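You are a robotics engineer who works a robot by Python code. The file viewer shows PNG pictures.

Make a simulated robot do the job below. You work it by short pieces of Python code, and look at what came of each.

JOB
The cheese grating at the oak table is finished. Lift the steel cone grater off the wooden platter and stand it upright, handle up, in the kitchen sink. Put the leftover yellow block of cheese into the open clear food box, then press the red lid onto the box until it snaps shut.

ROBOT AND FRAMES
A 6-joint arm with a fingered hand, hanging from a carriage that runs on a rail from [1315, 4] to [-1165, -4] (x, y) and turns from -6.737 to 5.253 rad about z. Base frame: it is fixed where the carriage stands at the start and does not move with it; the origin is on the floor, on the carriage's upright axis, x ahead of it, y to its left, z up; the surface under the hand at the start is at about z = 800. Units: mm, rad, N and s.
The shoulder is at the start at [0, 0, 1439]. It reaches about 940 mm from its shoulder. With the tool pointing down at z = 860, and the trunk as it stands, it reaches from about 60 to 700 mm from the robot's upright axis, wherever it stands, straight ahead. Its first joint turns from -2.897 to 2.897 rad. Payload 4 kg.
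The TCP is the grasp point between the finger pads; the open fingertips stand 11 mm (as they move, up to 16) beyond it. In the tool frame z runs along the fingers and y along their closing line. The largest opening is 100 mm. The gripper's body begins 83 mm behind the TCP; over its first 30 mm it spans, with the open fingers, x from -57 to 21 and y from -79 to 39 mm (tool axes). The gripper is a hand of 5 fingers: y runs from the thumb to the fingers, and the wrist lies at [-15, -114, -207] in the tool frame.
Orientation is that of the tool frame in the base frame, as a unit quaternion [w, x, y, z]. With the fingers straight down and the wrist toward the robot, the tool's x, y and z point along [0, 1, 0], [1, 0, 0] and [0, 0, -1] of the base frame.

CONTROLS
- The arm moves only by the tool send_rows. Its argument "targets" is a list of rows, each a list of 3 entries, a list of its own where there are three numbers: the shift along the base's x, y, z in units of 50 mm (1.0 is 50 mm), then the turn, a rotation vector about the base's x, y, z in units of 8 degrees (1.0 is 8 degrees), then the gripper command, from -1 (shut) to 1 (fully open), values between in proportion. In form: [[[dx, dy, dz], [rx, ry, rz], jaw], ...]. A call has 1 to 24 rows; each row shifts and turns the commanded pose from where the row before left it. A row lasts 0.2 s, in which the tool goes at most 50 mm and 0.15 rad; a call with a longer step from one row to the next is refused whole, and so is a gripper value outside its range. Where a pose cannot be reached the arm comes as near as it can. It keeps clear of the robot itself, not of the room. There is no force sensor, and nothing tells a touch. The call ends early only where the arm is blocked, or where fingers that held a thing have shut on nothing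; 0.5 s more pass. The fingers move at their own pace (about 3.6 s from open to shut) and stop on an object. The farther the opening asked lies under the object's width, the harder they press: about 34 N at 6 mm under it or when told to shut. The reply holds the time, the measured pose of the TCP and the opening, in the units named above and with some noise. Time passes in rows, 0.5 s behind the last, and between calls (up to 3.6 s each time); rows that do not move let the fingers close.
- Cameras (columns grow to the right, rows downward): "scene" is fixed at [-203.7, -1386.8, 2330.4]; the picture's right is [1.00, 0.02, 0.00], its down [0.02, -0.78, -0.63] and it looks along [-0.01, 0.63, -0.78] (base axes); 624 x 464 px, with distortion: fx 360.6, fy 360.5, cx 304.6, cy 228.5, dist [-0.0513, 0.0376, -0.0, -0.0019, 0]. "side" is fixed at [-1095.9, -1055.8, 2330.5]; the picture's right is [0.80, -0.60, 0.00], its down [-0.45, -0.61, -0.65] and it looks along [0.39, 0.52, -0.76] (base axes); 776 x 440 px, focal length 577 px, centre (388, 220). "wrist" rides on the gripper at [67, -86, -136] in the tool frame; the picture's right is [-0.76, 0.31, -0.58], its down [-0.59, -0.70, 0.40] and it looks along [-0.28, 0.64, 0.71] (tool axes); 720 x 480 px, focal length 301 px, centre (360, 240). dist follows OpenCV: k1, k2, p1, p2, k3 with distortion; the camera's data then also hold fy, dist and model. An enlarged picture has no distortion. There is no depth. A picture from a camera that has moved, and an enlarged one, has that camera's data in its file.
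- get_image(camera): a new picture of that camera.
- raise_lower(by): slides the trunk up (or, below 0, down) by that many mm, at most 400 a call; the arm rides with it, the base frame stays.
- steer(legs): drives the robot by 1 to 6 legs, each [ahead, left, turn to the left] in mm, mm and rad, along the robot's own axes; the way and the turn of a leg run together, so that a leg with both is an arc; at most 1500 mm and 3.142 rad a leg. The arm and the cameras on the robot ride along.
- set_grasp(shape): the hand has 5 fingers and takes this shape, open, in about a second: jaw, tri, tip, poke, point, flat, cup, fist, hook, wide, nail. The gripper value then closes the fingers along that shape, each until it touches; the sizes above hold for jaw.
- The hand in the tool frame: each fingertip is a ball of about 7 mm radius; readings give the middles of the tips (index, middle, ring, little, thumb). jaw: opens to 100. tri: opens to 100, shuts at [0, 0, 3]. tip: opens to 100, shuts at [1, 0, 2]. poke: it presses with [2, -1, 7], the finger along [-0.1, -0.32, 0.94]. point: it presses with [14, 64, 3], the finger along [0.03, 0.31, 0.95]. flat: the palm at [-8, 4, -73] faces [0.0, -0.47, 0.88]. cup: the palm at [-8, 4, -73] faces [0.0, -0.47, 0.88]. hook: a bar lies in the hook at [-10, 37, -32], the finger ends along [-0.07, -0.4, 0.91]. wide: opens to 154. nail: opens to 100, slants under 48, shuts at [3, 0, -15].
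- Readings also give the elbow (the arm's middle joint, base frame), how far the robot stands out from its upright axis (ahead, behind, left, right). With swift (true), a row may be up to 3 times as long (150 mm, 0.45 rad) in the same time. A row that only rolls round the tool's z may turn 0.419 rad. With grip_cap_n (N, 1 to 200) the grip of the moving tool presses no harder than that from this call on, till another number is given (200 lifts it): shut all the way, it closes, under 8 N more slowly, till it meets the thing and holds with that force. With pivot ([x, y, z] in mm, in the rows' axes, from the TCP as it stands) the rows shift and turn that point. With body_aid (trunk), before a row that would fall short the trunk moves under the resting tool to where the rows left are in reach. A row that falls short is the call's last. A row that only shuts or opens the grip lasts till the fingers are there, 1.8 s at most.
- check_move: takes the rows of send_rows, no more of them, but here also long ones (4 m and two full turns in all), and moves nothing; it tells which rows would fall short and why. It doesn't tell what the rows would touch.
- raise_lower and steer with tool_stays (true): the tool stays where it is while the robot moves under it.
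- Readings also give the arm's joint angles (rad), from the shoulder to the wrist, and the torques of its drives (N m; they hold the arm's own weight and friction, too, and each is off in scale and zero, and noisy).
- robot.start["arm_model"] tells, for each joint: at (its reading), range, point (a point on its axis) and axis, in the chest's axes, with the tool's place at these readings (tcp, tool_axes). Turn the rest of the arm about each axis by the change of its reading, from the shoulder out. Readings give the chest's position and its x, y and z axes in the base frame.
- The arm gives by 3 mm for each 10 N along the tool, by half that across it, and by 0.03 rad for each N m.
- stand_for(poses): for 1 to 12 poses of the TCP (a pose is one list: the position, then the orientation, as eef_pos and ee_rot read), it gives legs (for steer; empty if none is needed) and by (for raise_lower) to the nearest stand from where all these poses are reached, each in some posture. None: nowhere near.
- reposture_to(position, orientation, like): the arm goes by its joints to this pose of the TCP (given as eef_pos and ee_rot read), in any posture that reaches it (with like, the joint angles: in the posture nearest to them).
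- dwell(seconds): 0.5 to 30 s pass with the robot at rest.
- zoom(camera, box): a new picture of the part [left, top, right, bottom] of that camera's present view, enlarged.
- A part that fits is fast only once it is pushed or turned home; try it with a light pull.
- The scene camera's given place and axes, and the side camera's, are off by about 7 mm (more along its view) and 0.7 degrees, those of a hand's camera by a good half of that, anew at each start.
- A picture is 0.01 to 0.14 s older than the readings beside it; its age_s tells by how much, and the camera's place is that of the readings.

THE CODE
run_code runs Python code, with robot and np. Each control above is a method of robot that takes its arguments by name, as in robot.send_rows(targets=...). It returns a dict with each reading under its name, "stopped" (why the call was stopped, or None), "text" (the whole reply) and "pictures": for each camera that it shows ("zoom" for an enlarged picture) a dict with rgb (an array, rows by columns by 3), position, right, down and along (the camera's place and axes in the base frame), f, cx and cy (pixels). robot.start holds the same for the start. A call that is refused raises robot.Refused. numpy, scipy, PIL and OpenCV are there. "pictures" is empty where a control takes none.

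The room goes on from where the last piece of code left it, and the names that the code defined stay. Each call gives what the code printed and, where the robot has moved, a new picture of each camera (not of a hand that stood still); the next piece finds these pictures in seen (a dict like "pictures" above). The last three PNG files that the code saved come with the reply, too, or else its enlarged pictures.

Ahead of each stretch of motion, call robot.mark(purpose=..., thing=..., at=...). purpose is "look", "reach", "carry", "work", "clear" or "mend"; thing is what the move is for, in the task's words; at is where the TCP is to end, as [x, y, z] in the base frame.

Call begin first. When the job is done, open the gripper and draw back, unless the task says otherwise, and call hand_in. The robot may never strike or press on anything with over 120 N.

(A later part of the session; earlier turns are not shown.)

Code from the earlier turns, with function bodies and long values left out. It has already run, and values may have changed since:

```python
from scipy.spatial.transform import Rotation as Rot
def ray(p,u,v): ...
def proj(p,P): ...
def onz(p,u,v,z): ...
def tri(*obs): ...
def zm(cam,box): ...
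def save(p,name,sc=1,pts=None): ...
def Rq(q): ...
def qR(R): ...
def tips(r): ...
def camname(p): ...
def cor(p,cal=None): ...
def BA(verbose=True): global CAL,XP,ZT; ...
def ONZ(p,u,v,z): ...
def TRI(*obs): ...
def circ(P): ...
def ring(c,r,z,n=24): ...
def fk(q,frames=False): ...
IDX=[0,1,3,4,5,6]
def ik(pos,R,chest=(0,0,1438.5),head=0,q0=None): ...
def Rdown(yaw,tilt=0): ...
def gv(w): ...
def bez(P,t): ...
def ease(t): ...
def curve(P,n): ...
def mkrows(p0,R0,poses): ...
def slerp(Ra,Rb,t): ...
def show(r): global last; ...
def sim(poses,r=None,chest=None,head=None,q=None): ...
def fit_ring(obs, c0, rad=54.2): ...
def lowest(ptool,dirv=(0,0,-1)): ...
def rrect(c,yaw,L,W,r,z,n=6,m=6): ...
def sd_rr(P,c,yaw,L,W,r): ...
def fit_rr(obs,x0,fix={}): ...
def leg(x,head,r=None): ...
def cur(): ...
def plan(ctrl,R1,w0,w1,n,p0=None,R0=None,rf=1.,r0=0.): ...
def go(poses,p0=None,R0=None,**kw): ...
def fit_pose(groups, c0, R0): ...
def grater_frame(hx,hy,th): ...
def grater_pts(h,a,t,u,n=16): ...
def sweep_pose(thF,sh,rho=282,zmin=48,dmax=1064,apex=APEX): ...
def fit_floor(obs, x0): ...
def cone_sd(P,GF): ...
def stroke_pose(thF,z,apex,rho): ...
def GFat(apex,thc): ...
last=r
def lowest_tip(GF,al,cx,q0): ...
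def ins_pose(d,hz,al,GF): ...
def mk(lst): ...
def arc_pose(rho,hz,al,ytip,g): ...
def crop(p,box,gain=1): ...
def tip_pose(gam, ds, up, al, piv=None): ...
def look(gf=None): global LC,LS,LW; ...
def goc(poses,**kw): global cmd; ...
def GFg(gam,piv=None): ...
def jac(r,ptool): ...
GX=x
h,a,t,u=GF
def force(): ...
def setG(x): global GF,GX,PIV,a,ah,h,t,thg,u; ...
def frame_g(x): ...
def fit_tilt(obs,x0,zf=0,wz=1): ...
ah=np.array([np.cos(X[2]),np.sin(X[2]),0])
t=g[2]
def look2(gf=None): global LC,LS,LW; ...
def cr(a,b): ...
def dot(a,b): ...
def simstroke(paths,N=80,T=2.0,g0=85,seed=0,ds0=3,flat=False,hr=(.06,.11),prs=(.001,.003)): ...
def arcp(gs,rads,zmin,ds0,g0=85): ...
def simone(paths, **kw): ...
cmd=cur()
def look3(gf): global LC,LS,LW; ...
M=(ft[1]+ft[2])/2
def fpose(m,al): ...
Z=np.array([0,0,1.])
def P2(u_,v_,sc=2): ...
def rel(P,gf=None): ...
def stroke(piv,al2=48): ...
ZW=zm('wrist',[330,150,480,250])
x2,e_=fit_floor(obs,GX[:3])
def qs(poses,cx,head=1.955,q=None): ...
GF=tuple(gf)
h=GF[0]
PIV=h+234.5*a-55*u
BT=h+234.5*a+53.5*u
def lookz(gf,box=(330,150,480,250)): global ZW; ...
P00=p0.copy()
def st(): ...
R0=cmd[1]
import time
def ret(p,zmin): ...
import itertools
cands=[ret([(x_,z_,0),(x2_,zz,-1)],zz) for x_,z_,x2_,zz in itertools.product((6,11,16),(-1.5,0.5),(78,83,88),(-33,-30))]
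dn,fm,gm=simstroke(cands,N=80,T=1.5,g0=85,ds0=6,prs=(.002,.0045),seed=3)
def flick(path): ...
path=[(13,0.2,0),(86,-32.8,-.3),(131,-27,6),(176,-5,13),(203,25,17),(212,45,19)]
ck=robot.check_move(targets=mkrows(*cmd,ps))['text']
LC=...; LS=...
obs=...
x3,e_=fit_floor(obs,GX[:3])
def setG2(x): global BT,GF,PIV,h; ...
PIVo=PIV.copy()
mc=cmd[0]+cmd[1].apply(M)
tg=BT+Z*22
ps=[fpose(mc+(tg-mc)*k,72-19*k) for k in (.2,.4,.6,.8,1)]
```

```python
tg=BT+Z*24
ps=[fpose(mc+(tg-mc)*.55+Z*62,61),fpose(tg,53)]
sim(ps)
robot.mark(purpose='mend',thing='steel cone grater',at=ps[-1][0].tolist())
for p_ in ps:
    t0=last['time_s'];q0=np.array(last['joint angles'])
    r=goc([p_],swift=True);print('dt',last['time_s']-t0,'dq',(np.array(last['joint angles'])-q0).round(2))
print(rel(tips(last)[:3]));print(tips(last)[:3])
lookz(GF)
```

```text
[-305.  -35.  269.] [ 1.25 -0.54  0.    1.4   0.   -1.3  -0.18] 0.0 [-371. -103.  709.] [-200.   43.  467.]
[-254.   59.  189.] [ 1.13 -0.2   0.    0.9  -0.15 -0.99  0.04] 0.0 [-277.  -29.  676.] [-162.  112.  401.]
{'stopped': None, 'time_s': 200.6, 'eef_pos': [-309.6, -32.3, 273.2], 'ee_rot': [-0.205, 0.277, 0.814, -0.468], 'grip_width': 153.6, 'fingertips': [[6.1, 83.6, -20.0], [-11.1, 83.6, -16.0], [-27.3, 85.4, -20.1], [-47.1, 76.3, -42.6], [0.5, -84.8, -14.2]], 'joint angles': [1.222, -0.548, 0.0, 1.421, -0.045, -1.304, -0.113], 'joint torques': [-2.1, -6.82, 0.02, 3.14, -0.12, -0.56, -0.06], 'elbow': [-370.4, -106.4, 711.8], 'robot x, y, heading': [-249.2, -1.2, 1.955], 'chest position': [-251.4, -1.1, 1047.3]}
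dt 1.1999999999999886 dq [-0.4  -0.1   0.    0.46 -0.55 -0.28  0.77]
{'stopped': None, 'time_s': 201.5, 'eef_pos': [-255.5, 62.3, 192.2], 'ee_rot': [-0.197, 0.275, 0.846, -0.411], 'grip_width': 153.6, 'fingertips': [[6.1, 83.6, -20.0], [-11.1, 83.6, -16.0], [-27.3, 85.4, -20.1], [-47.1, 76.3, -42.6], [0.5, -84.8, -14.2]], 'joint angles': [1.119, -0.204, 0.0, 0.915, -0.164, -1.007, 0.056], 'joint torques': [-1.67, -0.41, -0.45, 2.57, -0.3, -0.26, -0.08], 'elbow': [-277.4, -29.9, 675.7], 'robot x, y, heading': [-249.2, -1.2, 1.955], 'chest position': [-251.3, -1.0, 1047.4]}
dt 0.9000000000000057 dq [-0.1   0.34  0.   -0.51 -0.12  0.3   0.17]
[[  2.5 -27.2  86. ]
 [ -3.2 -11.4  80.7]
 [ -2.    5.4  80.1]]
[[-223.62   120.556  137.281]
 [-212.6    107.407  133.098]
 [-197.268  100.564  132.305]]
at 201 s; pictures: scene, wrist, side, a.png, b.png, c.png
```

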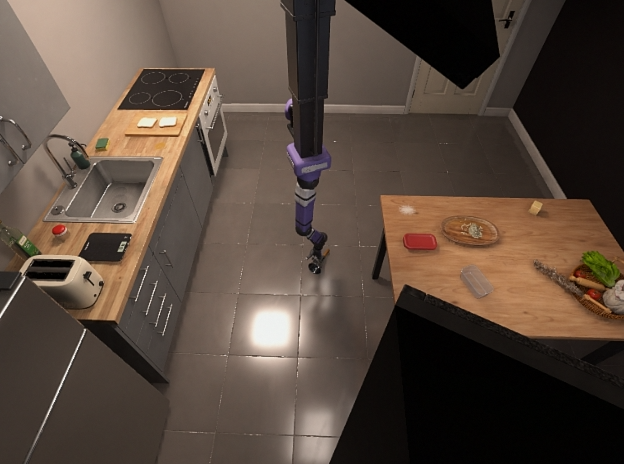

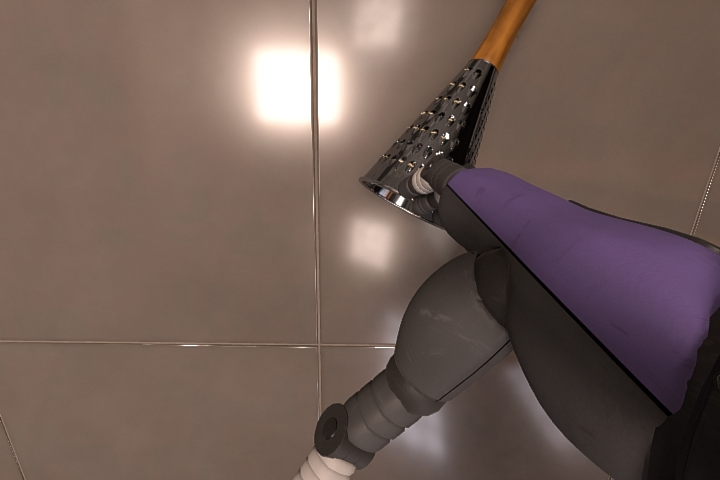

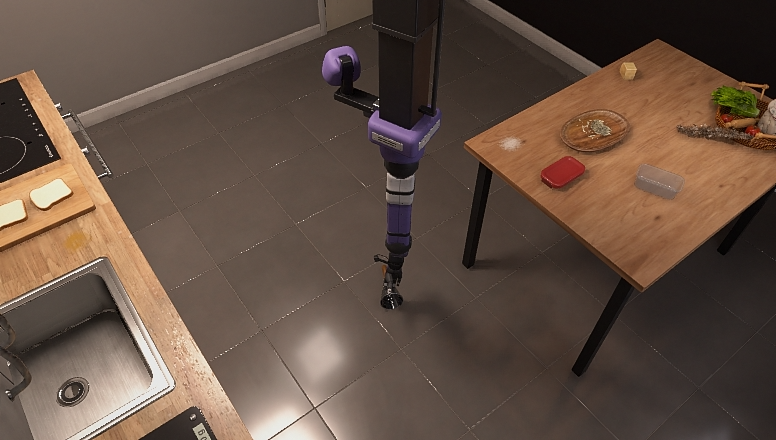

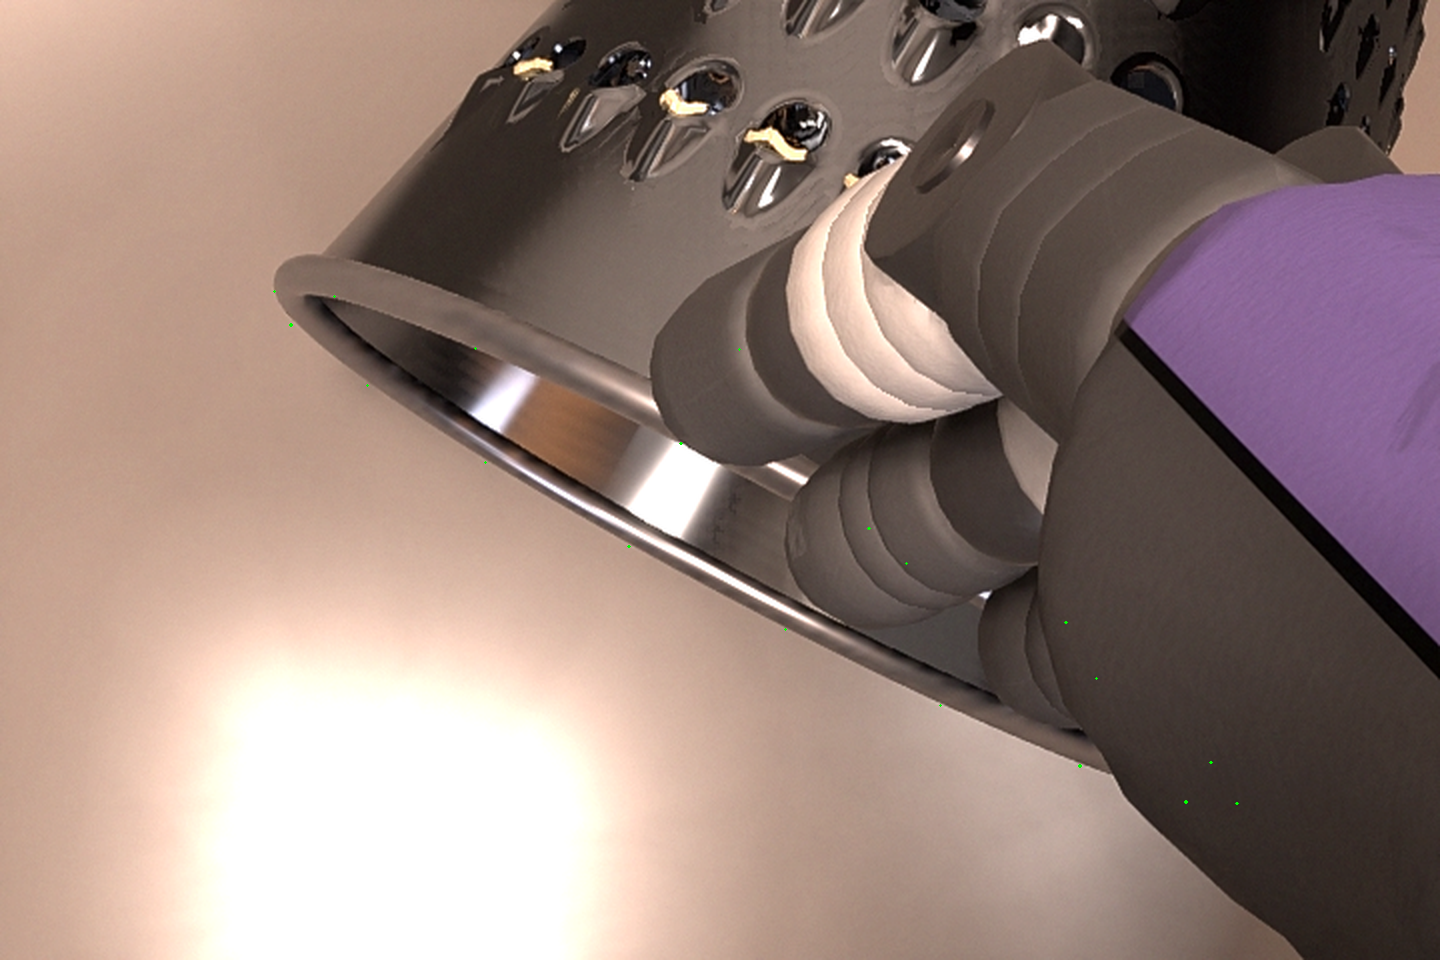

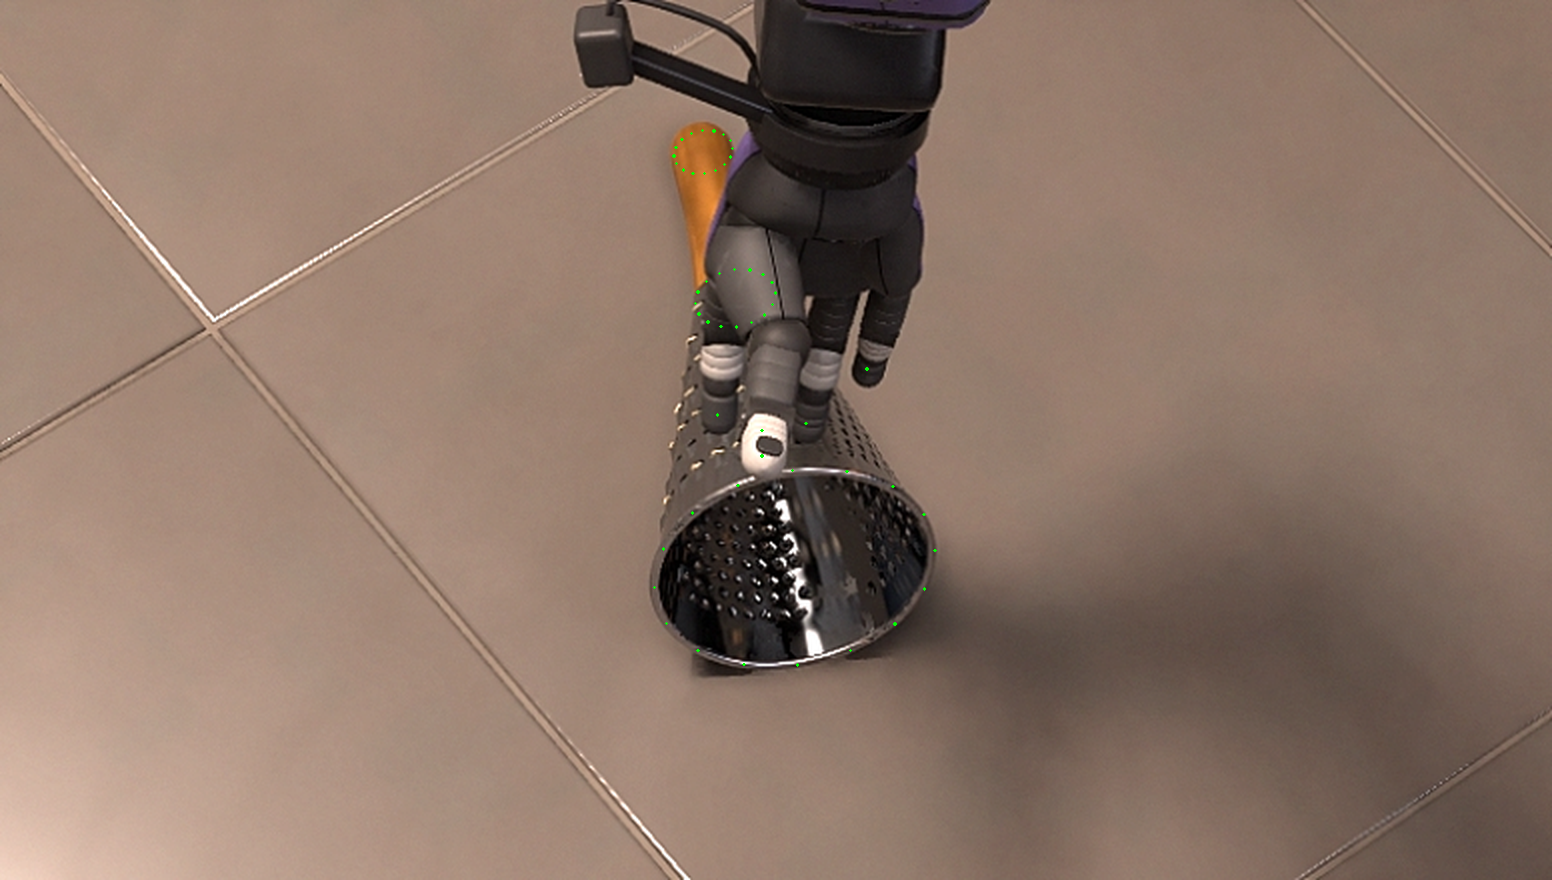

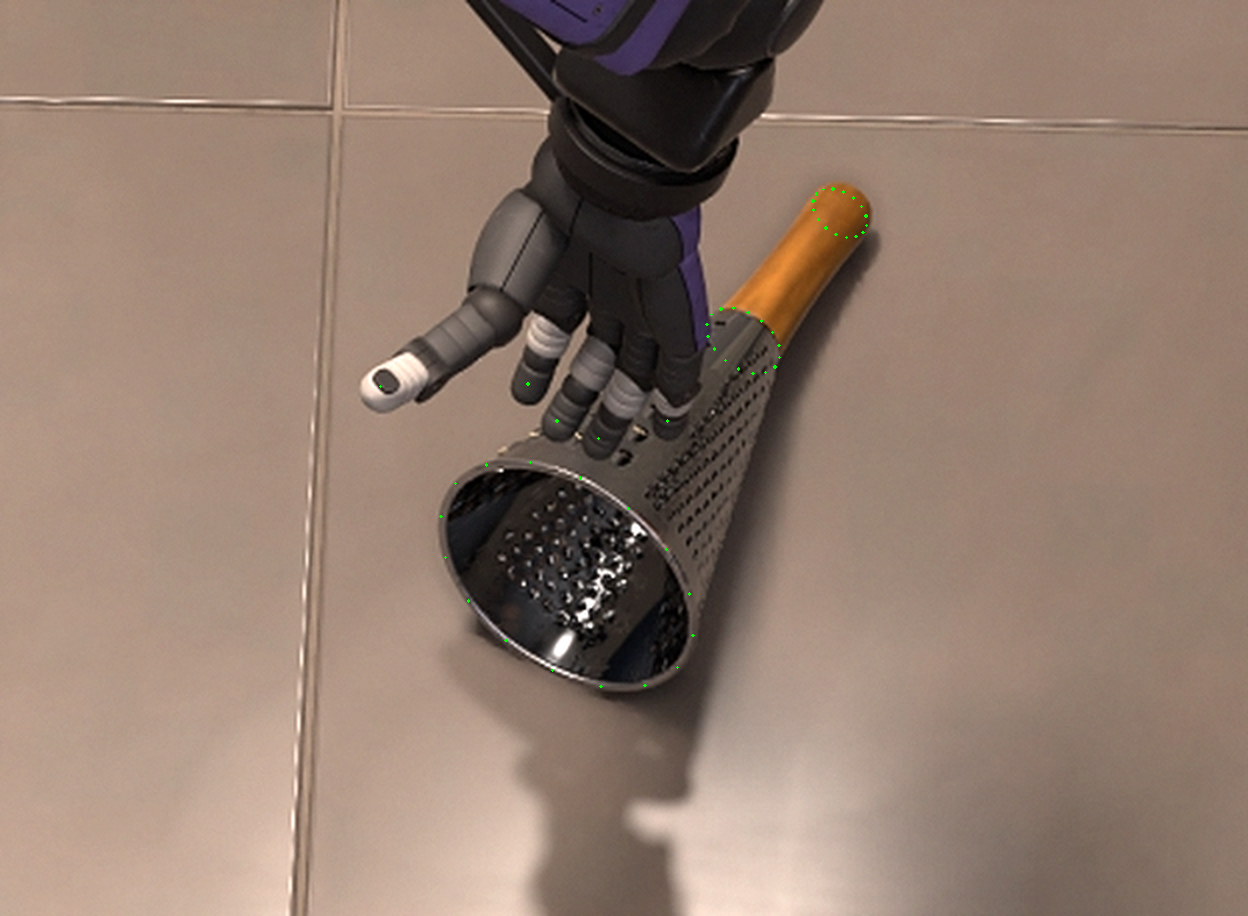

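```python
def jpath(pa,pb,q,n=12,cx=-251):
    Q=[]
    for k in np.linspace(0,1,n+1):
        q,er,_,_=ik(pa[0]+(pb[0]-pa[0])*k,slerp(pa[1],pb[1],k),np.array([cx,-1,1047.2]),1.955,q);Q.append(q)
    return np.array(Q)
# rebuild the flick
aho=np.array([np.cos(x2[2]),np.sin(x2[2]),0]);pf0=(P00+aho*25-Z*9.6,R0);mc0=pf0[0]+R0.apply(M)
fl=[pf0]
for o,z,da in path:
    R=Rot.from_rotvec(np.radians(-da)*np.cross(Z,aho))*R0;fl.append((mc0+aho*o+Z*z-R.apply(M),R))
fl+=[p_[:2] for p_ in ps]
q=np.array([1.206,-0.241,0.0,0.817,-0.103,-0.848,-0.077])
for pa,pb in zip(fl[:-1],fl[1:]):
    Q=jpath(pa,pb,q);q=Q[-1]
    print('len %3.0f'%np.linalg.norm(pb[0]-pa[0]),'tot',np.abs(Q[-1]-Q[0])[IDX].round(2),'peak',(np.abs(np.diff(Q,axis=0)).max(0)*12)[IDX].round(2),'q3min',Q[:,3].min().round(2))
```

```text
len  13 tot [0.03 0.03 0.02 0.02 0.   0.05] peak [0.04 0.03 0.02 0.02 0.01 0.05] q3min 0.77
len  81 tot [0.54 0.13 0.47 0.2  0.36 0.64] peak [1.18 0.51 1.21 0.34 0.82 1.23] q3min 0.33
len  40 tot [0.11 0.01 0.03 0.14 0.01 0.14] peak [0.15 0.07 0.18 0.15 0.08 0.17] q3min 0.29
len  46 tot [0.02 0.13 0.26 0.15 0.19 0.08] peak [0.06 0.31 0.65 0.16 0.4  0.1 ] q3min 0.29
len  40 tot [0.07 0.12 0.25 0.11 0.16 0.05] peak [0.07 0.16 0.33 0.12 0.21 0.06] q3min 0.56
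len  22 tot [0.17 0.08 0.15 0.   0.15 0.13] peak [0.18 0.08 0.16 0.01 0.16 0.13] q3min 0.8
len 134 tot [0.39 0.09 0.45 0.52 0.29 0.73] peak [1.26 0.34 0.78 0.97 0.79 1.72] q3min 0.95
len 134 tot [0.12 0.33 0.5  0.15 0.31 0.22] peak [0.13 0.41 0.68 0.28 0.42 0.33] q3min 0.9
at 201 s; pictures: none, as the robot has not moved
```

```python
TT=np.array([[-11.1,83.9,-16.0],[-27.1,84.6,-20.1],[6.1,83.6,-20.0]])
Rr=fpose(np.zeros(3),53)[1];B3=np.c_[ah,t,Z];print((Rr.apply(TT-M)@B3).round(1), (Rr.apply(np.array([-15,-114,-207])-M)@B3).round(1))
def sim2(paths,N=80,T=2.5,g0=85,seed=0,ds0=6,hr=(.055,.11),prs=(.002,.0045),al0=53,laterr=.0012,yawerr=.02,stop=True,mur=(.7,1.2),taur=(.04,.08)):
    # paths: rows (duration, out, up, dalpha)
    rng=np.random.default_rng(seed);K=len(paths);rep=lambda v:np.concatenate([v]*K);n=N*K
    hc=rep(np.linspace(*hr,N)[:,None]);m=rep(rng.uniform(.13,.25,(N,1)));mu=rep(rng.uniform(*mur,(N,1)))[:,None];muf=rep(rng.uniform(.26,.34,(N,1)))[:,None]
    It=m*(.046+(hc-.055)*.35)**2;Ia=m*.030**2
    g=np.radians(g0+rep(rng.normal(0,.6,N)));yaw=rep(rng.normal(0,yawerr,N))
    ahh=np.c_[np.cos(yaw),np.sin(yaw),0*yaw]
    uu=ahh*np.cos(g)[:,None]+Z*np.sin(g)[:,None];A=-ahh*np.sin(g)[:,None]+Z*np.cos(g)[:,None]
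    X=.0535*uu+hc*A+.0013*Z;V=np.zeros((n,3));L=np.zeros((n,3))
    ds=rep(rng.normal(ds0,1.2,(N,1)))/1e3
    M0=.0013*Z+uu*(.107+.0072-.267*np.maximum(ds-.001,0))+A*ds+rep(rng.normal(0,laterr,(N,1)))*[0,1,0]
    off0=np.array([[0,.008,0],[0,-.008,0],[-.005,-.024,.004],[-.019,-.008,.017],[-.019,.008,.017],[-.042,0,.10]])
    jit=rng.normal(0,1,(N,6,3))*[.0012,.0005,.0005];jit[:,3]=jit[:,1];jit[:,4]=jit[:,0];off0=off0+rep(jit)
    press=rep(rng.uniform(*prs,(N,1)));tau=rep(rng.uniform(*taur,(N,1)));drift=rep(rng.normal(0,.012,N))
    S=np.zeros((n,8,3));dt=4e-4;y1=np.zeros((n,3));y2=np.zeros((n,3));done=np.zeros(n,bool);fmax=np.zeros(n);gmin=np.full(n,100.)
    ts=np.arange(0,T+.2,dt);U=np.stack([np.stack([np.interp(ts,.2+np.r_[0,np.cumsum(np.array(p,float)[:,0])],np.r_[0,np.array(p,float)[:,j]]) for j in (1,2,3)],-1) for p in paths],1)
    kn=np.array([2000]*6+[30000,10000.])[None,:,None];kt=np.array([600]*6+[15000,5000.])[None,:,None];cn=np.array([4]*6+[25,12.])[None,:,None]
    MU=np.concatenate([np.repeat(mu,6,1),np.repeat(muf,2,1)],1);Fp=None;alp=None
    e=np.array([-.039,.146]);el=np.linalg.norm(e);e/=el
    for i,tt in enumerate(ts):
        y1+=(np.repeat(U[i],N,0)-y1)*dt/tau;y2+=(y1-y2)*dt/tau
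        Mp=M0+np.c_[y2[:,0],drift*y2[:,0],y2[:,1]]/1e3-press*min(1,tt/.03)*Z
        al=np.radians(al0-53+y2[:,2])[:,None];c_,s_=np.cos(al),np.sin(al)
        F=Mp[:,None]+np.stack([off0[...,0]*c_-off0[...,2]*s_,off0[...,1],off0[...,0]*s_+off0[...,2]*c_],-1)
        Fv=0*F if Fp is None else (F-Fp)/dt;Fp=F;wf=0*al if alp is None else (al-alp)/dt;alp=al
        W=L/It+A*dot(L,A)*(1/Ia-1/It);B=X-hc*A
        d=F-B[:,None];z=dot(d,A[:,None]);rv=d-z*A[:,None];rr=np.sqrt(dot(rv,rv));rv=rv/rr
        s=np.clip((rr-.0535)*e[0]+z*e[1],0,el);cr_=.0535+s*e[0];cz=s*e[1]
        hi=z>.146;cr_=np.where(hi,.013,cr_);cz=np.where(hi,np.minimum(z,.234),cz)
        lo=(z<0)&(rr<.0535);cr_=np.where(lo,rr,cr_);cz=np.where(lo,0,cz)
        dr=rr-cr_;dz=z-cz;dist=np.sqrt(dr*dr+dz*dz)+1e-9;nn=-(dr*rv+dz*A[:,None])/dist;pen=.0076-dist;CP=B[:,None]+cr_*rv+cz*A[:,None]
        Fv=Fv+.007*np.stack([-wf*nn[...,2],0*nn[...,1],wf*nn[...,0]],-1)
        dn=-(Z-A*A[:,2:]);dn/=np.sqrt(dot(dn,dn))+1e-9;P1=B+.0535*dn-.0013*Z;P2_=B+.228*A-.012*Z
        CP=np.concatenate([CP,P1[:,None],P2_[:,None]],1);nn=np.concatenate([nn,np.broadcast_to(Z,(n,2,3))],1);pen=np.concatenate([pen,-P1[:,None,2:],-P2_[:,None,2:]],1)
        rc=CP-X[:,None];vr=V[:,None]+cr(W[:,None],rc);vr[:,:6]-=Fv
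        vn=dot(vr,nn);fn=np.maximum(kn*pen-cn*vn,0)*(pen>0);vt=vr-vn*nn
        S=S-dot(S,nn)*nn+vt*dt;ftv=-kt*S-.7*cn*vt;sc=np.minimum(1,MU*fn/(np.sqrt(dot(ftv,ftv))+1e-12));ftv*=sc;S=np.where(sc<1,-ftv/kt,S)
        Fc=fn*nn+ftv;fmax=np.maximum(fmax,fn[:,:6,0].sum(1)*~done)
        act=~done[:,None]
        V=(V+(Fc.sum(1)/m-9.81*Z)*dt)*act;L=(L+cr(rc,Fc).sum(1)*dt)*act
        if tt<.18: V*=.985;L*=.985
        W=L/It+A*dot(L,A)*(1/Ia-1/It);X=X+V*dt;A=A+cr(W,A)*dt;A/=np.sqrt(dot(A,A))
        gam=np.degrees(np.arccos(A[:,2]));gmin=np.minimum(gmin,gam);done|=gam<15
    sh=lambda v:v.reshape((K,N)+v.shape[1:])
    return dict(done=sh(done),fmax=sh(fmax),gmin=sh(gmin),foot=sh(P1*1e3),yaw=sh(np.degrees(np.arctan2(-A[:,1],-A[:,0]))),gam=sh(gam))
cands=[[(d_,)+p_ for d_,p_ in zip((.2,T2,.2,.3,.2,.2),path)] for T2 in (.2,.3,.4,.6,.9)]
t0=time.time();o=sim2(cands,N=120,T=2.6);print(time.time()-t0)
for k,c_ in enumerate(cands):
    f=~o['done'][k];ok=f&(abs(o['foot'][k,:,0]+20.5)<4)&(abs(o['yaw'][k])<3)
    print(c_[1][0],'succ by hc',o['done'][k].reshape(6,-1).mean(1),'match',ok.reshape(6,-1).mean(1),'foot',np.percentile(o['foot'][k,f,0],[10,50,90]).round() if f.any() else 0,'gmin',np.median(o['gmin'][k,f]).round(),'yaw',np.median(abs(o['yaw'][k,f])).round(1))
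```

```text
[[ -0.   -7.9   0.3]
 [ -0.4   8.6   0.5]
 [ -6.5 -23.8   4.7]] [-29.1  31.3 271. ]
10.480476379394531
0.2 succ by hc [1.   1.   1.   1.   1.   0.95] match [0. 0. 0. 0. 0. 0.] foot [-18. -18. -18.] gmin 36.0 yaw 6.6
0.3 succ by hc [0.7 0.6 0.5 0.4 0.2 0.2] match [0.   0.15 0.25 0.1  0.15 0.15] foot [-30. -19.  -9.] gmin 42.0 yaw 2.8
0.4 succ by hc [0.2  0.05 0.1  0.   0.05 0.  ] match [0.05 0.25 0.2  0.1  0.3  0.1 ] foot [-34. -20.  -7.] gmin 46.0 yaw 2.4
0.6 succ by hc [0.05 0.   0.   0.   0.   0.  ] match [0.15 0.35 0.15 0.3  0.05 0.1 ] foot [-30. -16.   8.] gmin 51.0 yaw 2.1
0.9 succ by hc [0.05 0.   0.   0.   0.   0.  ] match [0.15 0.4  0.2  0.2  0.05 0.  ] foot [-25. -13.  11.] gmin 53.0 yaw 3.0
at 201 s; pictures: none, as the robot has not moved
```

```python
from scipy.optimize import minimize
def zmin(mxy,al,cx=-251):
    lo,hi=60,100;q=np.array([1.3,-.2,0,.7,0,-.7,-.2])
    for _ in range(8):
        z=(lo+hi)/2;p_=fpose(np.r_[mxy[:2],z],al)
        q2,er,_,_=ik(p_[0],p_[1],np.array([cx,-1,1047.2]),1.955,q)
        if er<.06: hi=z;q=q2.copy();q[3]+=.05
        else: lo=z
    return round(hi,1),q.round(2)
for out_ in (70,85):
  for al in (38,41,44,47,50,53,56,60):
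    print(out_,al,*zmin(PIV+ah*out_,al))
```

```text
70 38 100 [ 1.3 -0.2  0.   0.7  0.  -0.7 -0.2]
70 41 73.6 [ 2.46 -0.07  0.    0.28  0.06 -0.31 -1.43]
70 44 72.5 [ 2.01 -0.07  0.    0.29  0.03 -0.36 -0.97]
70 47 72.3 [ 1.69 -0.05  0.    0.26  0.01 -0.39 -0.64]
70 50 73.4 [ 1.49 -0.05  0.    0.29 -0.01 -0.46 -0.43]
70 53 75.5 [ 1.36 -0.03  0.    0.29 -0.02 -0.52 -0.3 ]
70 56 78.6 [ 1.27 -0.01  0.    0.3  -0.03 -0.58 -0.2 ]
70 60 84.2 [ 1.2   0.02  0.    0.28 -0.03 -0.67 -0.11]
85 38 76.6 [ 0.02 -0.17  0.    0.29 -0.11  0.05  1.02]
85 41 74.2 [ 2.82 -0.06  0.    0.28  0.12 -0.29 -1.81]
85 44 72.7 [ 2.37 -0.06  0.    0.26  0.1  -0.31 -1.34]
85 47 72.2 [ 1.94 -0.07  0.    0.27  0.07 -0.37 -0.91]
85 50 72.8 [ 1.64 -0.06  0.    0.28  0.04 -0.44 -0.6 ]
85 53 74.5 [ 1.46 -0.05  0.    0.29  0.02 -0.5  -0.41]
85 56 77.2 [ 1.34 -0.02  0.    0.26  0.   -0.55 -0.28]
85 60 82.5 [ 1.24  0.01  0.    0.26 -0.01 -0.64 -0.17]
at 201 s; pictures: none, as the robot has not moved
```

```python
H0=108.5  # commanded finger height at the start of the arc
def wrist_d(x,z,al):
    th=np.radians(al-47);wx=5+x-273*np.sin(th);wz=H0+z+273*np.cos(th)
    alo=108-wx;return wz-273-71.3-(alo**2+28**2)/1406,np.arctan2(28,alo)
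def timed(rows,al0,slow=1):
    out=[];px,pz,pa=0,0,0
    def tcp(x,z,da):
        al=np.radians(al0+da);return np.array([x+84.45*np.cos(al)+17.55*np.sin(al),z+84.45*np.sin(al)-17.55*np.cos(al)])
    for x,z,da in rows:
        s=np.linspace(0,1,13);a_=pa+(da-pa)*s;T_=tcp(px,pz,pa)[:,None]*(1-s)+tcp(x,z,da)[:,None]*s;Fp=T_-tcp(0,0,a_)
        d,q0=wrist_d(Fp[0],Fp[1],al0+a_)
        if d.min()<.8 or abs(da-pa)>25: return None
        q3=np.sqrt(2*d/172);q5=.75*q3+np.radians(a_);D=np.abs(np.diff(np.stack([q3,1.1*q0,q5]),axis=1)).max(0)
        out.append((max(.2,slow*D.max()*12/2.0,slow*D.sum()/1.3),x,z,da));px,pz,pa=x,z,da
    return out
def mk(v,al0):
    x1,z1,a1,x2_,z2,a2,x3_,z3,a3=v
    return [(x1,z1,a1-al0),(x2_,z2,a2-al0),(x3_,z3,a3-al0),(x3_+50,z3+10,a3+10-al0),(x3_+95,z3+32,a3+18-al0),(x3_+125,z3+62,a3+23-al0)]
def cem(al0,mu0,sd0,its=4,K=14,N=36,seed=0,ds0=8):
    rng=np.random.default_rng(seed);mu_=np.array(mu0,float);sd=np.array(sd0,float);pool=[]
    for it in range(its):
        vs=[];P=[];tries=0
        while len(vs)<K and tries<5000:
            v=mu_+sd*rng.normal(size=9)*(tries>0);tries+=1;p1=timed(mk(v,al0),al0)
            if p1: vs.append(v);P+=[p1,timed(mk(v,al0),al0,1.6)]
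        o=sim2(P,N=N,T=2.0,hr=(.06,.105),al0=al0,seed=it,ds0=ds0)
        sc=o['done'].mean(1).reshape(-1,2);s=sc.mean(1)-.002*o['gmin'].mean(1).reshape(-1,2).mean(1);ix=np.argsort(-s)[:4];vs=np.array(vs)
        mu_=vs[ix].mean(0);sd=.6*sd+.4*vs[ix].std(0)
        print(al0,it,sc[0].round(2),sc[ix[0]].round(2),vs[ix[0]].round(1),[round(p[0],2) for p in P[2*ix[0]]])
    return mu_
t0=time.time()
mA=cem(53,[28,-4,52,62,-22,51,80,-34,49],[6,2,2,4,3,2,4,.7,1.5])
mB=cem(30,[22,-3,30,68,-28,41,84,-34,47],[6,2,3,4,2,2,4,.7,1.5])
print(time.time()-t0)
```

```text
53 0 [0. 0.] [0.5  0.39] [ 22.5  -4.9  52.4  58.  -22.6  50.7  82.2 -33.8  49.5] [0.2, 0.2, np.float64(0.24), 0.2, np.float64(0.22), np.float64(0.2)]
53 1 [0.42 0.31] [0.5  0.42] [ 23.5  -5.4  53.9  61.4 -24.5  52.7  78.9 -32.8  49.3] [0.2, 0.2, np.float64(0.24), 0.2, np.float64(0.21), 0.2]
53 2 [0.5  0.28] [0.67 0.44] [ 17.5  -1.4  53.5  60.2 -24.9  51.   81.5 -33.9  48.1] [0.2, 0.2, np.float64(0.34), np.float64(0.21), np.float64(0.22), np.float64(0.21)]
53 3 [0.58 0.44] [0.64 0.39] [ 21.7  -3.8  53.5  62.2 -24.5  50.9  78.7 -33.1  48.8] [0.2, 0.2, np.float64(0.23), 0.2, np.float64(0.21), 0.2]
30 0 [0.86 0.33] [0.86 0.33] [ 22.  -3.  30.  68. -28.  41.  84. -34.  47.] [np.float64(0.55), 0.2, np.float64(0.31), np.float64(0.22), np.float64(0.23), np.float64(0.23)]
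30 1 [0.89 0.42] [0.72 0.64] [ 19.4  -4.8  30.8  69.7 -26.8  41.5  82.4 -34.4  46.6] [np.float64(0.37), 0.2, np.float64(0.28), np.float64(0.23), np.float64(0.23), np.float64(0.23)]
30 2 [0.83 0.36] [0.83 0.36] [ 21.9  -3.9  31.   71.  -28.3  41.9  79.4 -33.3  46.9] [np.float64(0.4), 0.2, np.float64(0.36), np.float64(0.21), np.float64(0.22), np.float64(0.22)]
30 3 [0.86 0.47] [0.83 0.56] [ 20.6  -4.4  31.1  74.  -27.   41.7  68.1 -32.8  47.9] [np.float64(0.36), 0.2, np.float64(0.7), np.float64(0.21), np.float64(0.21), 0.2]
102.01512551307678
at 201 s; pictures: none, as the robot has not moved
```

```python
print(mA.round(1),mB.round(1))
for al0,v in ((53,[21.7,-3.8,53.5,62.2,-24.5,50.9,78.7,-33.1,48.8]),(30,[19.4,-4.8,30.8,69.7,-26.8,41.5,82.4,-34.4,46.6])):
    P=[timed(mk(v,al0),al0,s) for s in (1,1.6,2.5)]
    for ds0 in (4,8,12):
        o=sim2(P,N=60,T=2.6,hr=(.055,.105),al0=al0,ds0=ds0,seed=7)
        for k in range(3):
            f=~o['done'][k]
            print(al0,ds0,k,o['done'][k].reshape(5,-1).mean(1).round(2),'gmin',np.percentile(o['gmin'][k,f],[10,50,90]).round() if f.any() else '', 'yaw',np.percentile(abs(o['yaw'][k,f]),[50,90]).round() if f.any() else '')
```

```text
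[ 21.1  -4.2  53.   62.9 -24.   51.9  80.9 -33.4  49.1] [ 23.   -4.3  32.1  71.5 -27.8  42.1  75.  -33.2  46.8]
53 4 0 [0.42 0.17 0.17 0.   0.08] gmin [41. 46. 52.] yaw [ 3. 12.]
53 4 1 [0.08 0.   0.   0.   0.  ] gmin [46. 50. 54.] yaw [2. 8.]
53 4 2 [0. 0. 0. 0. 0.] gmin [49. 53. 56.] yaw [3. 8.]
53 8 0 [1.   0.75 0.58 0.75 0.42] gmin [35. 44. 66.] yaw [3. 8.]
53 8 1 [0.92 0.42 0.5  0.17 0.  ] gmin [39. 44. 57.] yaw [2. 7.]
53 8 2 [0.25 0.   0.08 0.   0.  ] gmin [42. 47. 53.] yaw [2. 8.]
53 12 0 [0.17 0.33 0.25 0.25 0.33] gmin [63. 66. 70.] yaw [ 8. 14.]
53 12 1 [0.25 0.42 0.17 0.42 0.25] gmin [61. 65. 69.] yaw [ 8. 16.]
53 12 2 [0.33 0.25 0.08 0.08 0.08] gmin [38. 64. 69.] yaw [ 6. 12.]
30 4 0 [0.92 0.58 0.67 0.25 0.25] gmin [37. 42. 60.] yaw [ 3. 15.]
30 4 1 [0.58 0.25 0.33 0.   0.08] gmin [38. 44. 50.] yaw [ 3. 16.]
30 4 2 [0.08 0.   0.   0.   0.  ] gmin [45. 49. 54.] yaw [2. 8.]
30 8 0 [0.92 0.92 0.5  1.   0.58] gmin [42. 66. 72.] yaw [ 9. 14.]
30 8 1 [0.92 0.83 0.5  1.   0.42] gmin [38. 65. 71.] yaw [11. 29.]
30 8 2 [0.75 0.42 0.33 0.08 0.  ] gmin [37. 43. 68.] yaw [ 6. 19.]
30 12 0 [0.17 0.33 0.08 0.08 0.25] gmin [65. 69. 73.] yaw [10. 17.]
30 12 1 [0.17 0.33 0.17 0.17 0.33] gmin [66. 69. 73.] yaw [11. 17.]
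30 12 2 [0.17 0.33 0.17 0.17 0.25] gmin [65. 68. 72.] yaw [ 9. 16.]
at 201 s; pictures: none, as the robot has not moved
```

```python
t0=time.time()
V=[]
for x1,z1 in ((22,-1),(22,-4),(30,-6)):
  for x2_,x3_ in ((42,50),(50,60),(56,68),(62,74)):
    V.append([x1,z1,50,x2_,-23,49,x3_,-33,48])
P=[timed(mk(v,50),50,s) for v in V for s in (1,2)]
print([p is None for p in P])
V=[v for v in V if timed(mk(v,50),50)];P=[p for p in P if p]
for ds0 in (6,11):
    o=sim2(P,N=40,T=2.4,hr=(.06,.10),al0=50,ds0=ds0,seed=7)
    for i,v in enumerate(V):
        print(ds0,v,o['done'][2*i].reshape(4,-1).mean(1),o['done'][2*i+1].reshape(4,-1).mean(1),np.percentile(o['gmin'][2*i:2*i+2],[70,90]).round())
print(time.time()-t0)
```

```text
[False, False, False, False, False, False, False, False, False, False, False, False, False, False, False, False, False, False, False, False, False, False, False, False]
6 [22, -1, 50, 42, -23, 49, 50, -33, 48] [0.3 0.3 0.3 0.2] [0.3 0.1 0.  0. ] [66. 67.]
6 [22, -1, 50, 50, -23, 49, 60, -33, 48] [0.7 0.5 0.5 0.4] [0.2 0.  0.  0. ] [46. 52.]
6 [22, -1, 50, 56, -23, 49, 68, -33, 48] [0.5 0.2 0.  0.1] [0.  0.1 0.  0. ] [49. 51.]
6 [22, -1, 50, 62, -23, 49, 74, -33, 48] [0.3 0.1 0.  0. ] [0. 0. 0. 0.] [50. 52.]
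6 [22, -4, 50, 42, -23, 49, 50, -33, 48] [0.2 0.1 0.2 0.2] [0.  0.  0.  0.1] [68. 69.]
6 [22, -4, 50, 50, -23, 49, 60, -33, 48] [0.5 0.3 0.5 0.6] [0.5 0.3 0.2 0. ] [46. 65.]
6 [22, -4, 50, 56, -23, 49, 68, -33, 48] [0.6 0.4 0.2 0.3] [0.3 0.1 0.  0. ] [47. 51.]
6 [22, -4, 50, 62, -23, 49, 74, -33, 48] [0.5 0.2 0.  0.1] [0.  0.1 0.  0. ] [51. 53.]
6 [30, -6, 50, 42, -23, 49, 50, -33, 48] [0.4 0.3 0.2 0. ] [0.3 0.  0.1 0. ] [64. 65.]
6 [30, -6, 50, 50, -23, 49, 60, -33, 48] [0.5 0.3 0.  0.1] [0.2 0.  0.  0. ] [48. 51.]
6 [30, -6, 50, 56, -23, 49, 68, -33, 48] [0.3 0.1 0.  0. ] [0.  0.1 0.  0. ] [50. 52.]
6 [30, -6, 50, 62, -23, 49, 74, -33, 48] [0.1 0.1 0.  0. ] [0. 0. 0. 0.] [52. 53.]
11 [22, -1, 50, 42, -23, 49, 50, -33, 48] [0. 0. 0. 0.] [0. 0. 0. 0.] [68. 69.]
11 [22, -1, 50, 50, -23, 49, 60, -33, 48] [0.2 0.2 0.3 0.2] [0.2 0.2 0.3 0.3] [65. 66.]
11 [22, -1, 50, 56, -23, 49, 68, -33, 48] [0.7 0.6 0.9 0.7] [0.6 0.4 0.5 0.4] [41. 63.]
11 [22, -1, 50, 62, -23, 49, 74, -33, 48] [1.  0.7 0.7 0.8] [0.3 0.1 0.  0. ] [43. 49.]
11 [22, -4, 50, 42, -23, 49, 50, -33, 48] [0. 0. 0. 0.] [0. 0. 0. 0.] [70. 71.]
11 [22, -4, 50, 50, -23, 49, 60, -33, 48] [0.  0.1 0.1 0. ] [0.1 0.1 0.1 0. ] [68. 70.]
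11 [22, -4, 50, 56, -23, 49, 68, -33, 48] [0.2 0.3 0.5 0.4] [0.2 0.2 0.2 0.2] [66. 68.]
11 [22, -4, 50, 62, -23, 49, 74, -33, 48] [0.6 0.7 0.6 0.7] [0.5 0.3 0.2 0. ] [46. 65.]
11 [30, -6, 50, 42, -23, 49, 50, -33, 48] [0.  0.1 0.  0. ] [0.  0.1 0.  0. ] [67. 69.]
11 [30, -6, 50, 50, -23, 49, 60, -33, 48] [0.2 0.3 0.3 0.2] [0.  0.3 0.1 0.2] [65. 67.]
11 [30, -6, 50, 56, -23, 49, 68, -33, 48] [0.5 0.5 0.5 0.6] [0.5 0.3 0.4 0.4] [44. 65.]
11 [30, -6, 50, 62, -23, 49, 74, -33, 48] [0.7 0.5 0.5 0.7] [0.5 0.1 0.  0. ] [44. 51.]
28.85590171813965
at 201 s; pictures: none, as the robot has not moved
```

```python
t0=time.time()
def arc2(ds0,press,gs,xe,al0=50,ze=-34,ale=47,nfin=1):
    R_=np.hypot(114.5-.267*ds0,ds0);f0=np.radians(85)+ds0/R_;x0=R_*np.cos(f0);z0=R_*np.sin(f0)-3.2
    rows=[((R_-p_)*np.cos(np.radians(g))-x0,(R_-p_)*np.sin(np.radians(g))-z0,0) for g,p_ in zip(gs,press)]
    xl,zl,_=rows[-1]
    rows+=[(xl+xe*k,zl+(ze-zl)*k,(ale-al0)*k) for k in ([1] if nfin==1 else [.65,1])]
    x3_=xl+xe
    return rows+[(x3_+50,ze+10,ale+10-al0),(x3_+95,ze+32,ale+18-al0),(x3_+125,ze+62,ale+23-al0)]
V=[(pr,gs,xe,nf) for pr,gs in (((2,2),(75,62)),((1.5,2.5),(72,56)),((2,2,2),(77,66,56))) for xe in (-5,5,12,20) for nf in (2,)]
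for ds0 in (6,11):
    P=[timed(arc2(ds0,pr,gs,xe,nfin=nf,ze=-33.3),50,s) for pr,gs,xe,nf in V for s in (1,2.5)]
    ok=[i for i in range(len(V)) if P[2*i]];P=[p for p in P if p]
    o=sim2(P,N=40,T=2.6,hr=(.06,.10),al0=50,ds0=ds0,seed=7)
    for i,j in enumerate(ok):
        print(ds0,V[j],o['done'][2*i].reshape(4,-1).mean(1),o['done'][2*i+1].reshape(4,-1).mean(1),np.percentile(o['gmin'][2*i:2*i+2],[70,90]).round())
print(time.time()-t0)
```

```text
6 ((2, 2), (75, 62), -5, 2) [0.8 0.  0.  0. ] [0.5 0.  0.  0. ] [41. 42.]
6 ((2, 2), (75, 62), 5, 2) [0.7 0.  0.  0. ] [0.6 0.  0.  0. ] [40. 42.]
6 ((2, 2), (75, 62), 12, 2) [0.8 0.  0.  0. ] [0.6 0.  0.  0. ] [40. 42.]
6 ((2, 2), (75, 62), 20, 2) [0.9 0.  0.  0. ] [0.6 0.  0.  0. ] [40. 42.]
6 ((1.5, 2.5), (72, 56), -5, 2) [0.7 0.  0.  0. ] [0.6 0.  0.  0. ] [41. 42.]
6 ((1.5, 2.5), (72, 56), 5, 2) [0.7 0.  0.  0. ] [0.5 0.  0.  0. ] [40. 42.]
6 ((1.5, 2.5), (72, 56), 12, 2) [0.5 0.  0.  0. ] [0.5 0.  0.  0. ] [41. 43.]
6 ((1.5, 2.5), (72, 56), 20, 2) [0. 0. 0. 0.] [0. 0. 0. 0.] [47. 49.]
6 ((2, 2, 2), (77, 66, 56), -5, 2) [0.7 0.  0.  0. ] [0.6 0.  0.  0. ] [40. 43.]
6 ((2, 2, 2), (77, 66, 56), 5, 2) [0.7 0.  0.  0. ] [0.7 0.  0.  0. ] [40. 43.]
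6 ((2, 2, 2), (77, 66, 56), 12, 2) [0.7 0.  0.  0. ] [0.7 0.  0.  0. ] [40. 43.]
6 ((2, 2, 2), (77, 66, 56), 20, 2) [0.4 0.  0.  0. ] [0.4 0.  0.  0. ] [43. 47.]
11 ((2, 2), (75, 62), -5, 2) [1.  0.3 0.  0. ] [0.8 0.2 0.  0. ] [37. 39.]
11 ((2, 2), (75, 62), 5, 2) [1.  0.5 0.  0. ] [0.9 0.3 0.  0. ] [37. 39.]
11 ((2, 2), (75, 62), 12, 2) [1.  0.7 0.  0. ] [0.9 0.4 0.  0. ] [37. 39.]
11 ((2, 2), (75, 62), 20, 2) [1.  0.7 0.  0. ] [0.9 0.3 0.  0. ] [37. 39.]
11 ((1.5, 2.5), (72, 56), -5, 2) [1.  0.4 0.  0. ] [0.9 0.4 0.  0. ] [37. 39.]
11 ((1.5, 2.5), (72, 56), 5, 2) [0.9 0.4 0.  0. ] [0.9 0.3 0.  0. ] [37. 39.]
11 ((1.5, 2.5), (72, 56), 12, 2) [0.8 0.4 0.  0. ] [0.8 0.2 0.  0. ] [38. 41.]
11 ((1.5, 2.5), (72, 56), 20, 2) [0.3 0.  0.  0. ] [0. 0. 0. 0.] [45. 47.]
11 ((2, 2, 2), (77, 66, 56), -5, 2) [0.9 0.4 0.  0. ] [0.9 0.4 0.  0. ] [37. 41.]
11 ((2, 2, 2), (77, 66, 56), 5, 2) [0.9 0.5 0.  0. ] [0.9 0.4 0.  0. ] [37. 40.]
11 ((2, 2, 2), (77, 66, 56), 12, 2) [0.9 0.5 0.  0. ] [0.9 0.3 0.  0. ] [37. 41.]
11 ((2, 2, 2), (77, 66, 56), 20, 2) [0.7 0.3 0.  0. ] [0.5 0.1 0.  0. ] [41. 46.]
32.785332441329956
at 201 s; pictures: none, as the robot has not moved
```

```python
for k,v in list(globals().items()):
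    if isinstance(v,dict) and 'fingertips' in v: print(k,v.get('shape'),v['fingertips'])
    elif isinstance(v,np.ndarray) and v.shape in ((3,),(5,3),(4,3),(3,3)) and v.dtype.kind in 'fi' and 95<np.atleast_2d(v)[:,1].max()<106 and (np.atleast_2d(v)[:,2]<-10).all(): print(k,v)
obs=[(ZW,'rim',*P2(*p)) for p in [(292,283),(400,292),(520,345),(630,398),(780,472),(400,402),(600,520),(780,611),(1000,722)]]
obs+=[(LW,'collar',486,68)]
obs+=[(LS,'rim',*P2(*p)) for p in [(654,585),(775,665),(932,553),(830,470),(700,503),(890,625)]]+[(LS,'end',*P2(703,143))]
obs+=[(LC,'rim',*P2(*p)) for p in [(443,525),(520,462),(692,620),(630,688),(505,640),(640,520)]]+[(LC,'end',*P2(845,205))]
x4,e_=fit_floor(obs,GX[:3]);print(x4,e_,np.degrees(x4[2]),GX);setG2(x4);print(PIV,BT);print(rel(tips(last)[:3]))
ps=[fpose(PIV*[1,1,0]+ah*o_+Z*z_,al) for o_,z_,al in [(-24,110,50),(0,109,50),(29,106,50),(52,97,50),(60,82,48),(64,73,47)]]
sim(ps)
```

```text
last wide [[6.1, 83.6, -20.0], [-11.1, 83.6, -16.0], [-27.3, 85.4, -20.1], [-47.1, 76.3, -42.6], [0.5, -84.8, -14.2]]
r wide [[6.1, 83.6, -20.0], [-11.1, 83.6, -16.0], [-27.3, 85.4, -20.1], [-47.1, 76.3, -42.6], [0.5, -84.8, -14.2]]
r1 jaw [[5.9, 33.7, 4.5], [-11.6, 34.5, 3.2], [-26.8, 37.3, 1.2], [-42.3, 37.7, -14.8], [0.7, -33.1, 3.4]]
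r2 jaw [[7.1, 8.7, 3.2], [-12.0, 15.1, 5.0], [-27.1, 8.4, 0.7], [-42.4, 8.4, -11.9], [-1.9, -16.5, 1.5]]
r3 jaw [[6.1, 7.4, 1.8], [-11.2, 4.6, 4.2], [-27.4, 3.3, 0.2], [-41.8, 12.3, -11.1], [-0.4, -4.7, 3.1]]
r5 jaw [[5.9, 24.1, 3.7], [-11.4, 23.7, 3.9], [-27.0, 24.0, 0.5], [-42.5, 26.5, -10.8], [0.5, -24.6, 3.3]]
r6 jaw [[4.7, 7.3, 1.7], [-9.7, 4.1, 2.7], [-27.8, 2.3, 0.6], [-43.4, 10.3, -12.5], [0.4, -7.3, 1.2]]
r11 jaw [[5.2, 7.9, 2.1], [-9.8, 4.4, 1.9], [-26.3, 2.2, -1.7], [-42.2, 17.6, -11.4], [-0.4, -6.6, 2.1]]
r13 jaw [[6.1, 55.9, 0.0], [-10.9, 57.5, 3.7], [-27.6, 57.5, 0.0], [-43.7, 53.9, -21.0], [0.1, -58.3, 3.0]]
r14 jaw [[6.5, 54.5, 0.0], [-10.9, 57.5, 3.7], [-28.6, 57.6, -0.2], [-43.7, 53.9, -21.0], [0.1, -58.3, 3.0]]
r15 jaw [[6.3, 12.0, 2.8], [-11.0, 14.7, 3.4], [-28.3, 14.9, 0.8], [-42.8, 14.2, -10.9], [1.0, -16.7, 2.5]]
r16 wide [[5.7, 80.6, -18.8], [-10.6, 82.8, -14.7], [-26.8, 80.2, -14.3], [-47.2, 72.3, -37.1], [-2.4, -83.7, -11.8]]
[-98.652 296.829  -2.057   1.921] 1.1 -117.85851090859516 [-100.397  296.57    -2.054    0.591]
[-211.05    84.172    0.311] [-202.073  101.157  107.097]
[[  1.6 -28.1  84.5]
 [ -4.  -12.2  79.2]
 [ -2.8   4.5  78.6]]
[-252.   61.  166.] [ 1.15 -0.14  0.    0.74 -0.14 -0.83 -0.  ] 0.0 [-263.  -13.  675.] [-165.  104.  382.]
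[-263.   40.  165.] [ 1.2  -0.2   0.    0.77 -0.12 -0.83 -0.06] 0.0 [-277.  -25.  676.] [-177.   82.  381.]
[-277.   15.  162.] [ 1.28 -0.24  0.    0.79 -0.09 -0.8  -0.17] 0.0 [-293.  -34.  678.] [-190.   57.  378.]
[-288.   -6.  153.] [ 1.37 -0.24  0.    0.72 -0.05 -0.73 -0.29] 0.0 [-296.  -30.  678.] [-201.   37.  369.]
[-292.  -15.  136.] [ 1.51 -0.18  0.    0.53 -0.02 -0.59 -0.45] 0.0 [-278.  -14.  676.] [-209.   21.  355.]
[-294.  -19.  126.] [ 1.61 -0.06  0.    0.25 -0.01 -0.42 -0.56] 0.0 [-237.    4.  675.] [-213.   13.  346.]
at 201 s; pictures: none, as the robot has not moved
```

```python
tg=BT-4.8*ah;tg[2]=116.5
poses=[fpose(tg+Z*5,51),fpose(tg,50)]
robot.mark(purpose='mend',thing='steel cone grater',at=poses[-1][0].tolist())
r=goc(poses)
print(tips(last)[:3]);print(rel(tips(last)[:3]));print(cur()[0]-cmd[0],(cur()[1]*cmd[1].inv()).as_rotvec(degrees=True));force()
lookz(GF)
```

```text
{'stopped': None, 'time_s': 202.3, 'eef_pos': [-252.4, 62.9, 174.1], 'ee_rot': [-0.193, 0.28, 0.858, -0.384], 'grip_width': 153.6, 'fingertips': [[6.1, 83.6, -20.0], [-11.1, 83.6, -16.0], [-27.3, 85.4, -20.1], [-47.1, 76.3, -42.6], [0.5, -84.8, -14.2]], 'joint angles': [1.145, -0.178, 0.0, 0.815, -0.15, -0.878, 0.014], 'joint torques': [-1.91, -0.07, -0.46, 1.69, -0.5, -0.23, 0.01], 'elbow': [-272.4, -20.0, 674.9], 'robot x, y, heading': [-249.2, -1.2, 1.955], 'chest position': [-251.3, -0.9, 1047.3]}
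[[-218.359  123.572  123.245]
 [-207.326  110.546  118.725]
 [-192.036  103.6    118.044]]
[[  9.2 -24.9  71.6]
 [  3.7  -9.   66. ]
 [  4.8   7.7  65.5]]
[-0.408  1.522  1.597] [ 0.08   0.012 -0.012]
force out 0.6 lat -0.1 down 2.2
at 202 s; pictures: scene, wrist, side, a.png, b.png, c.png
```

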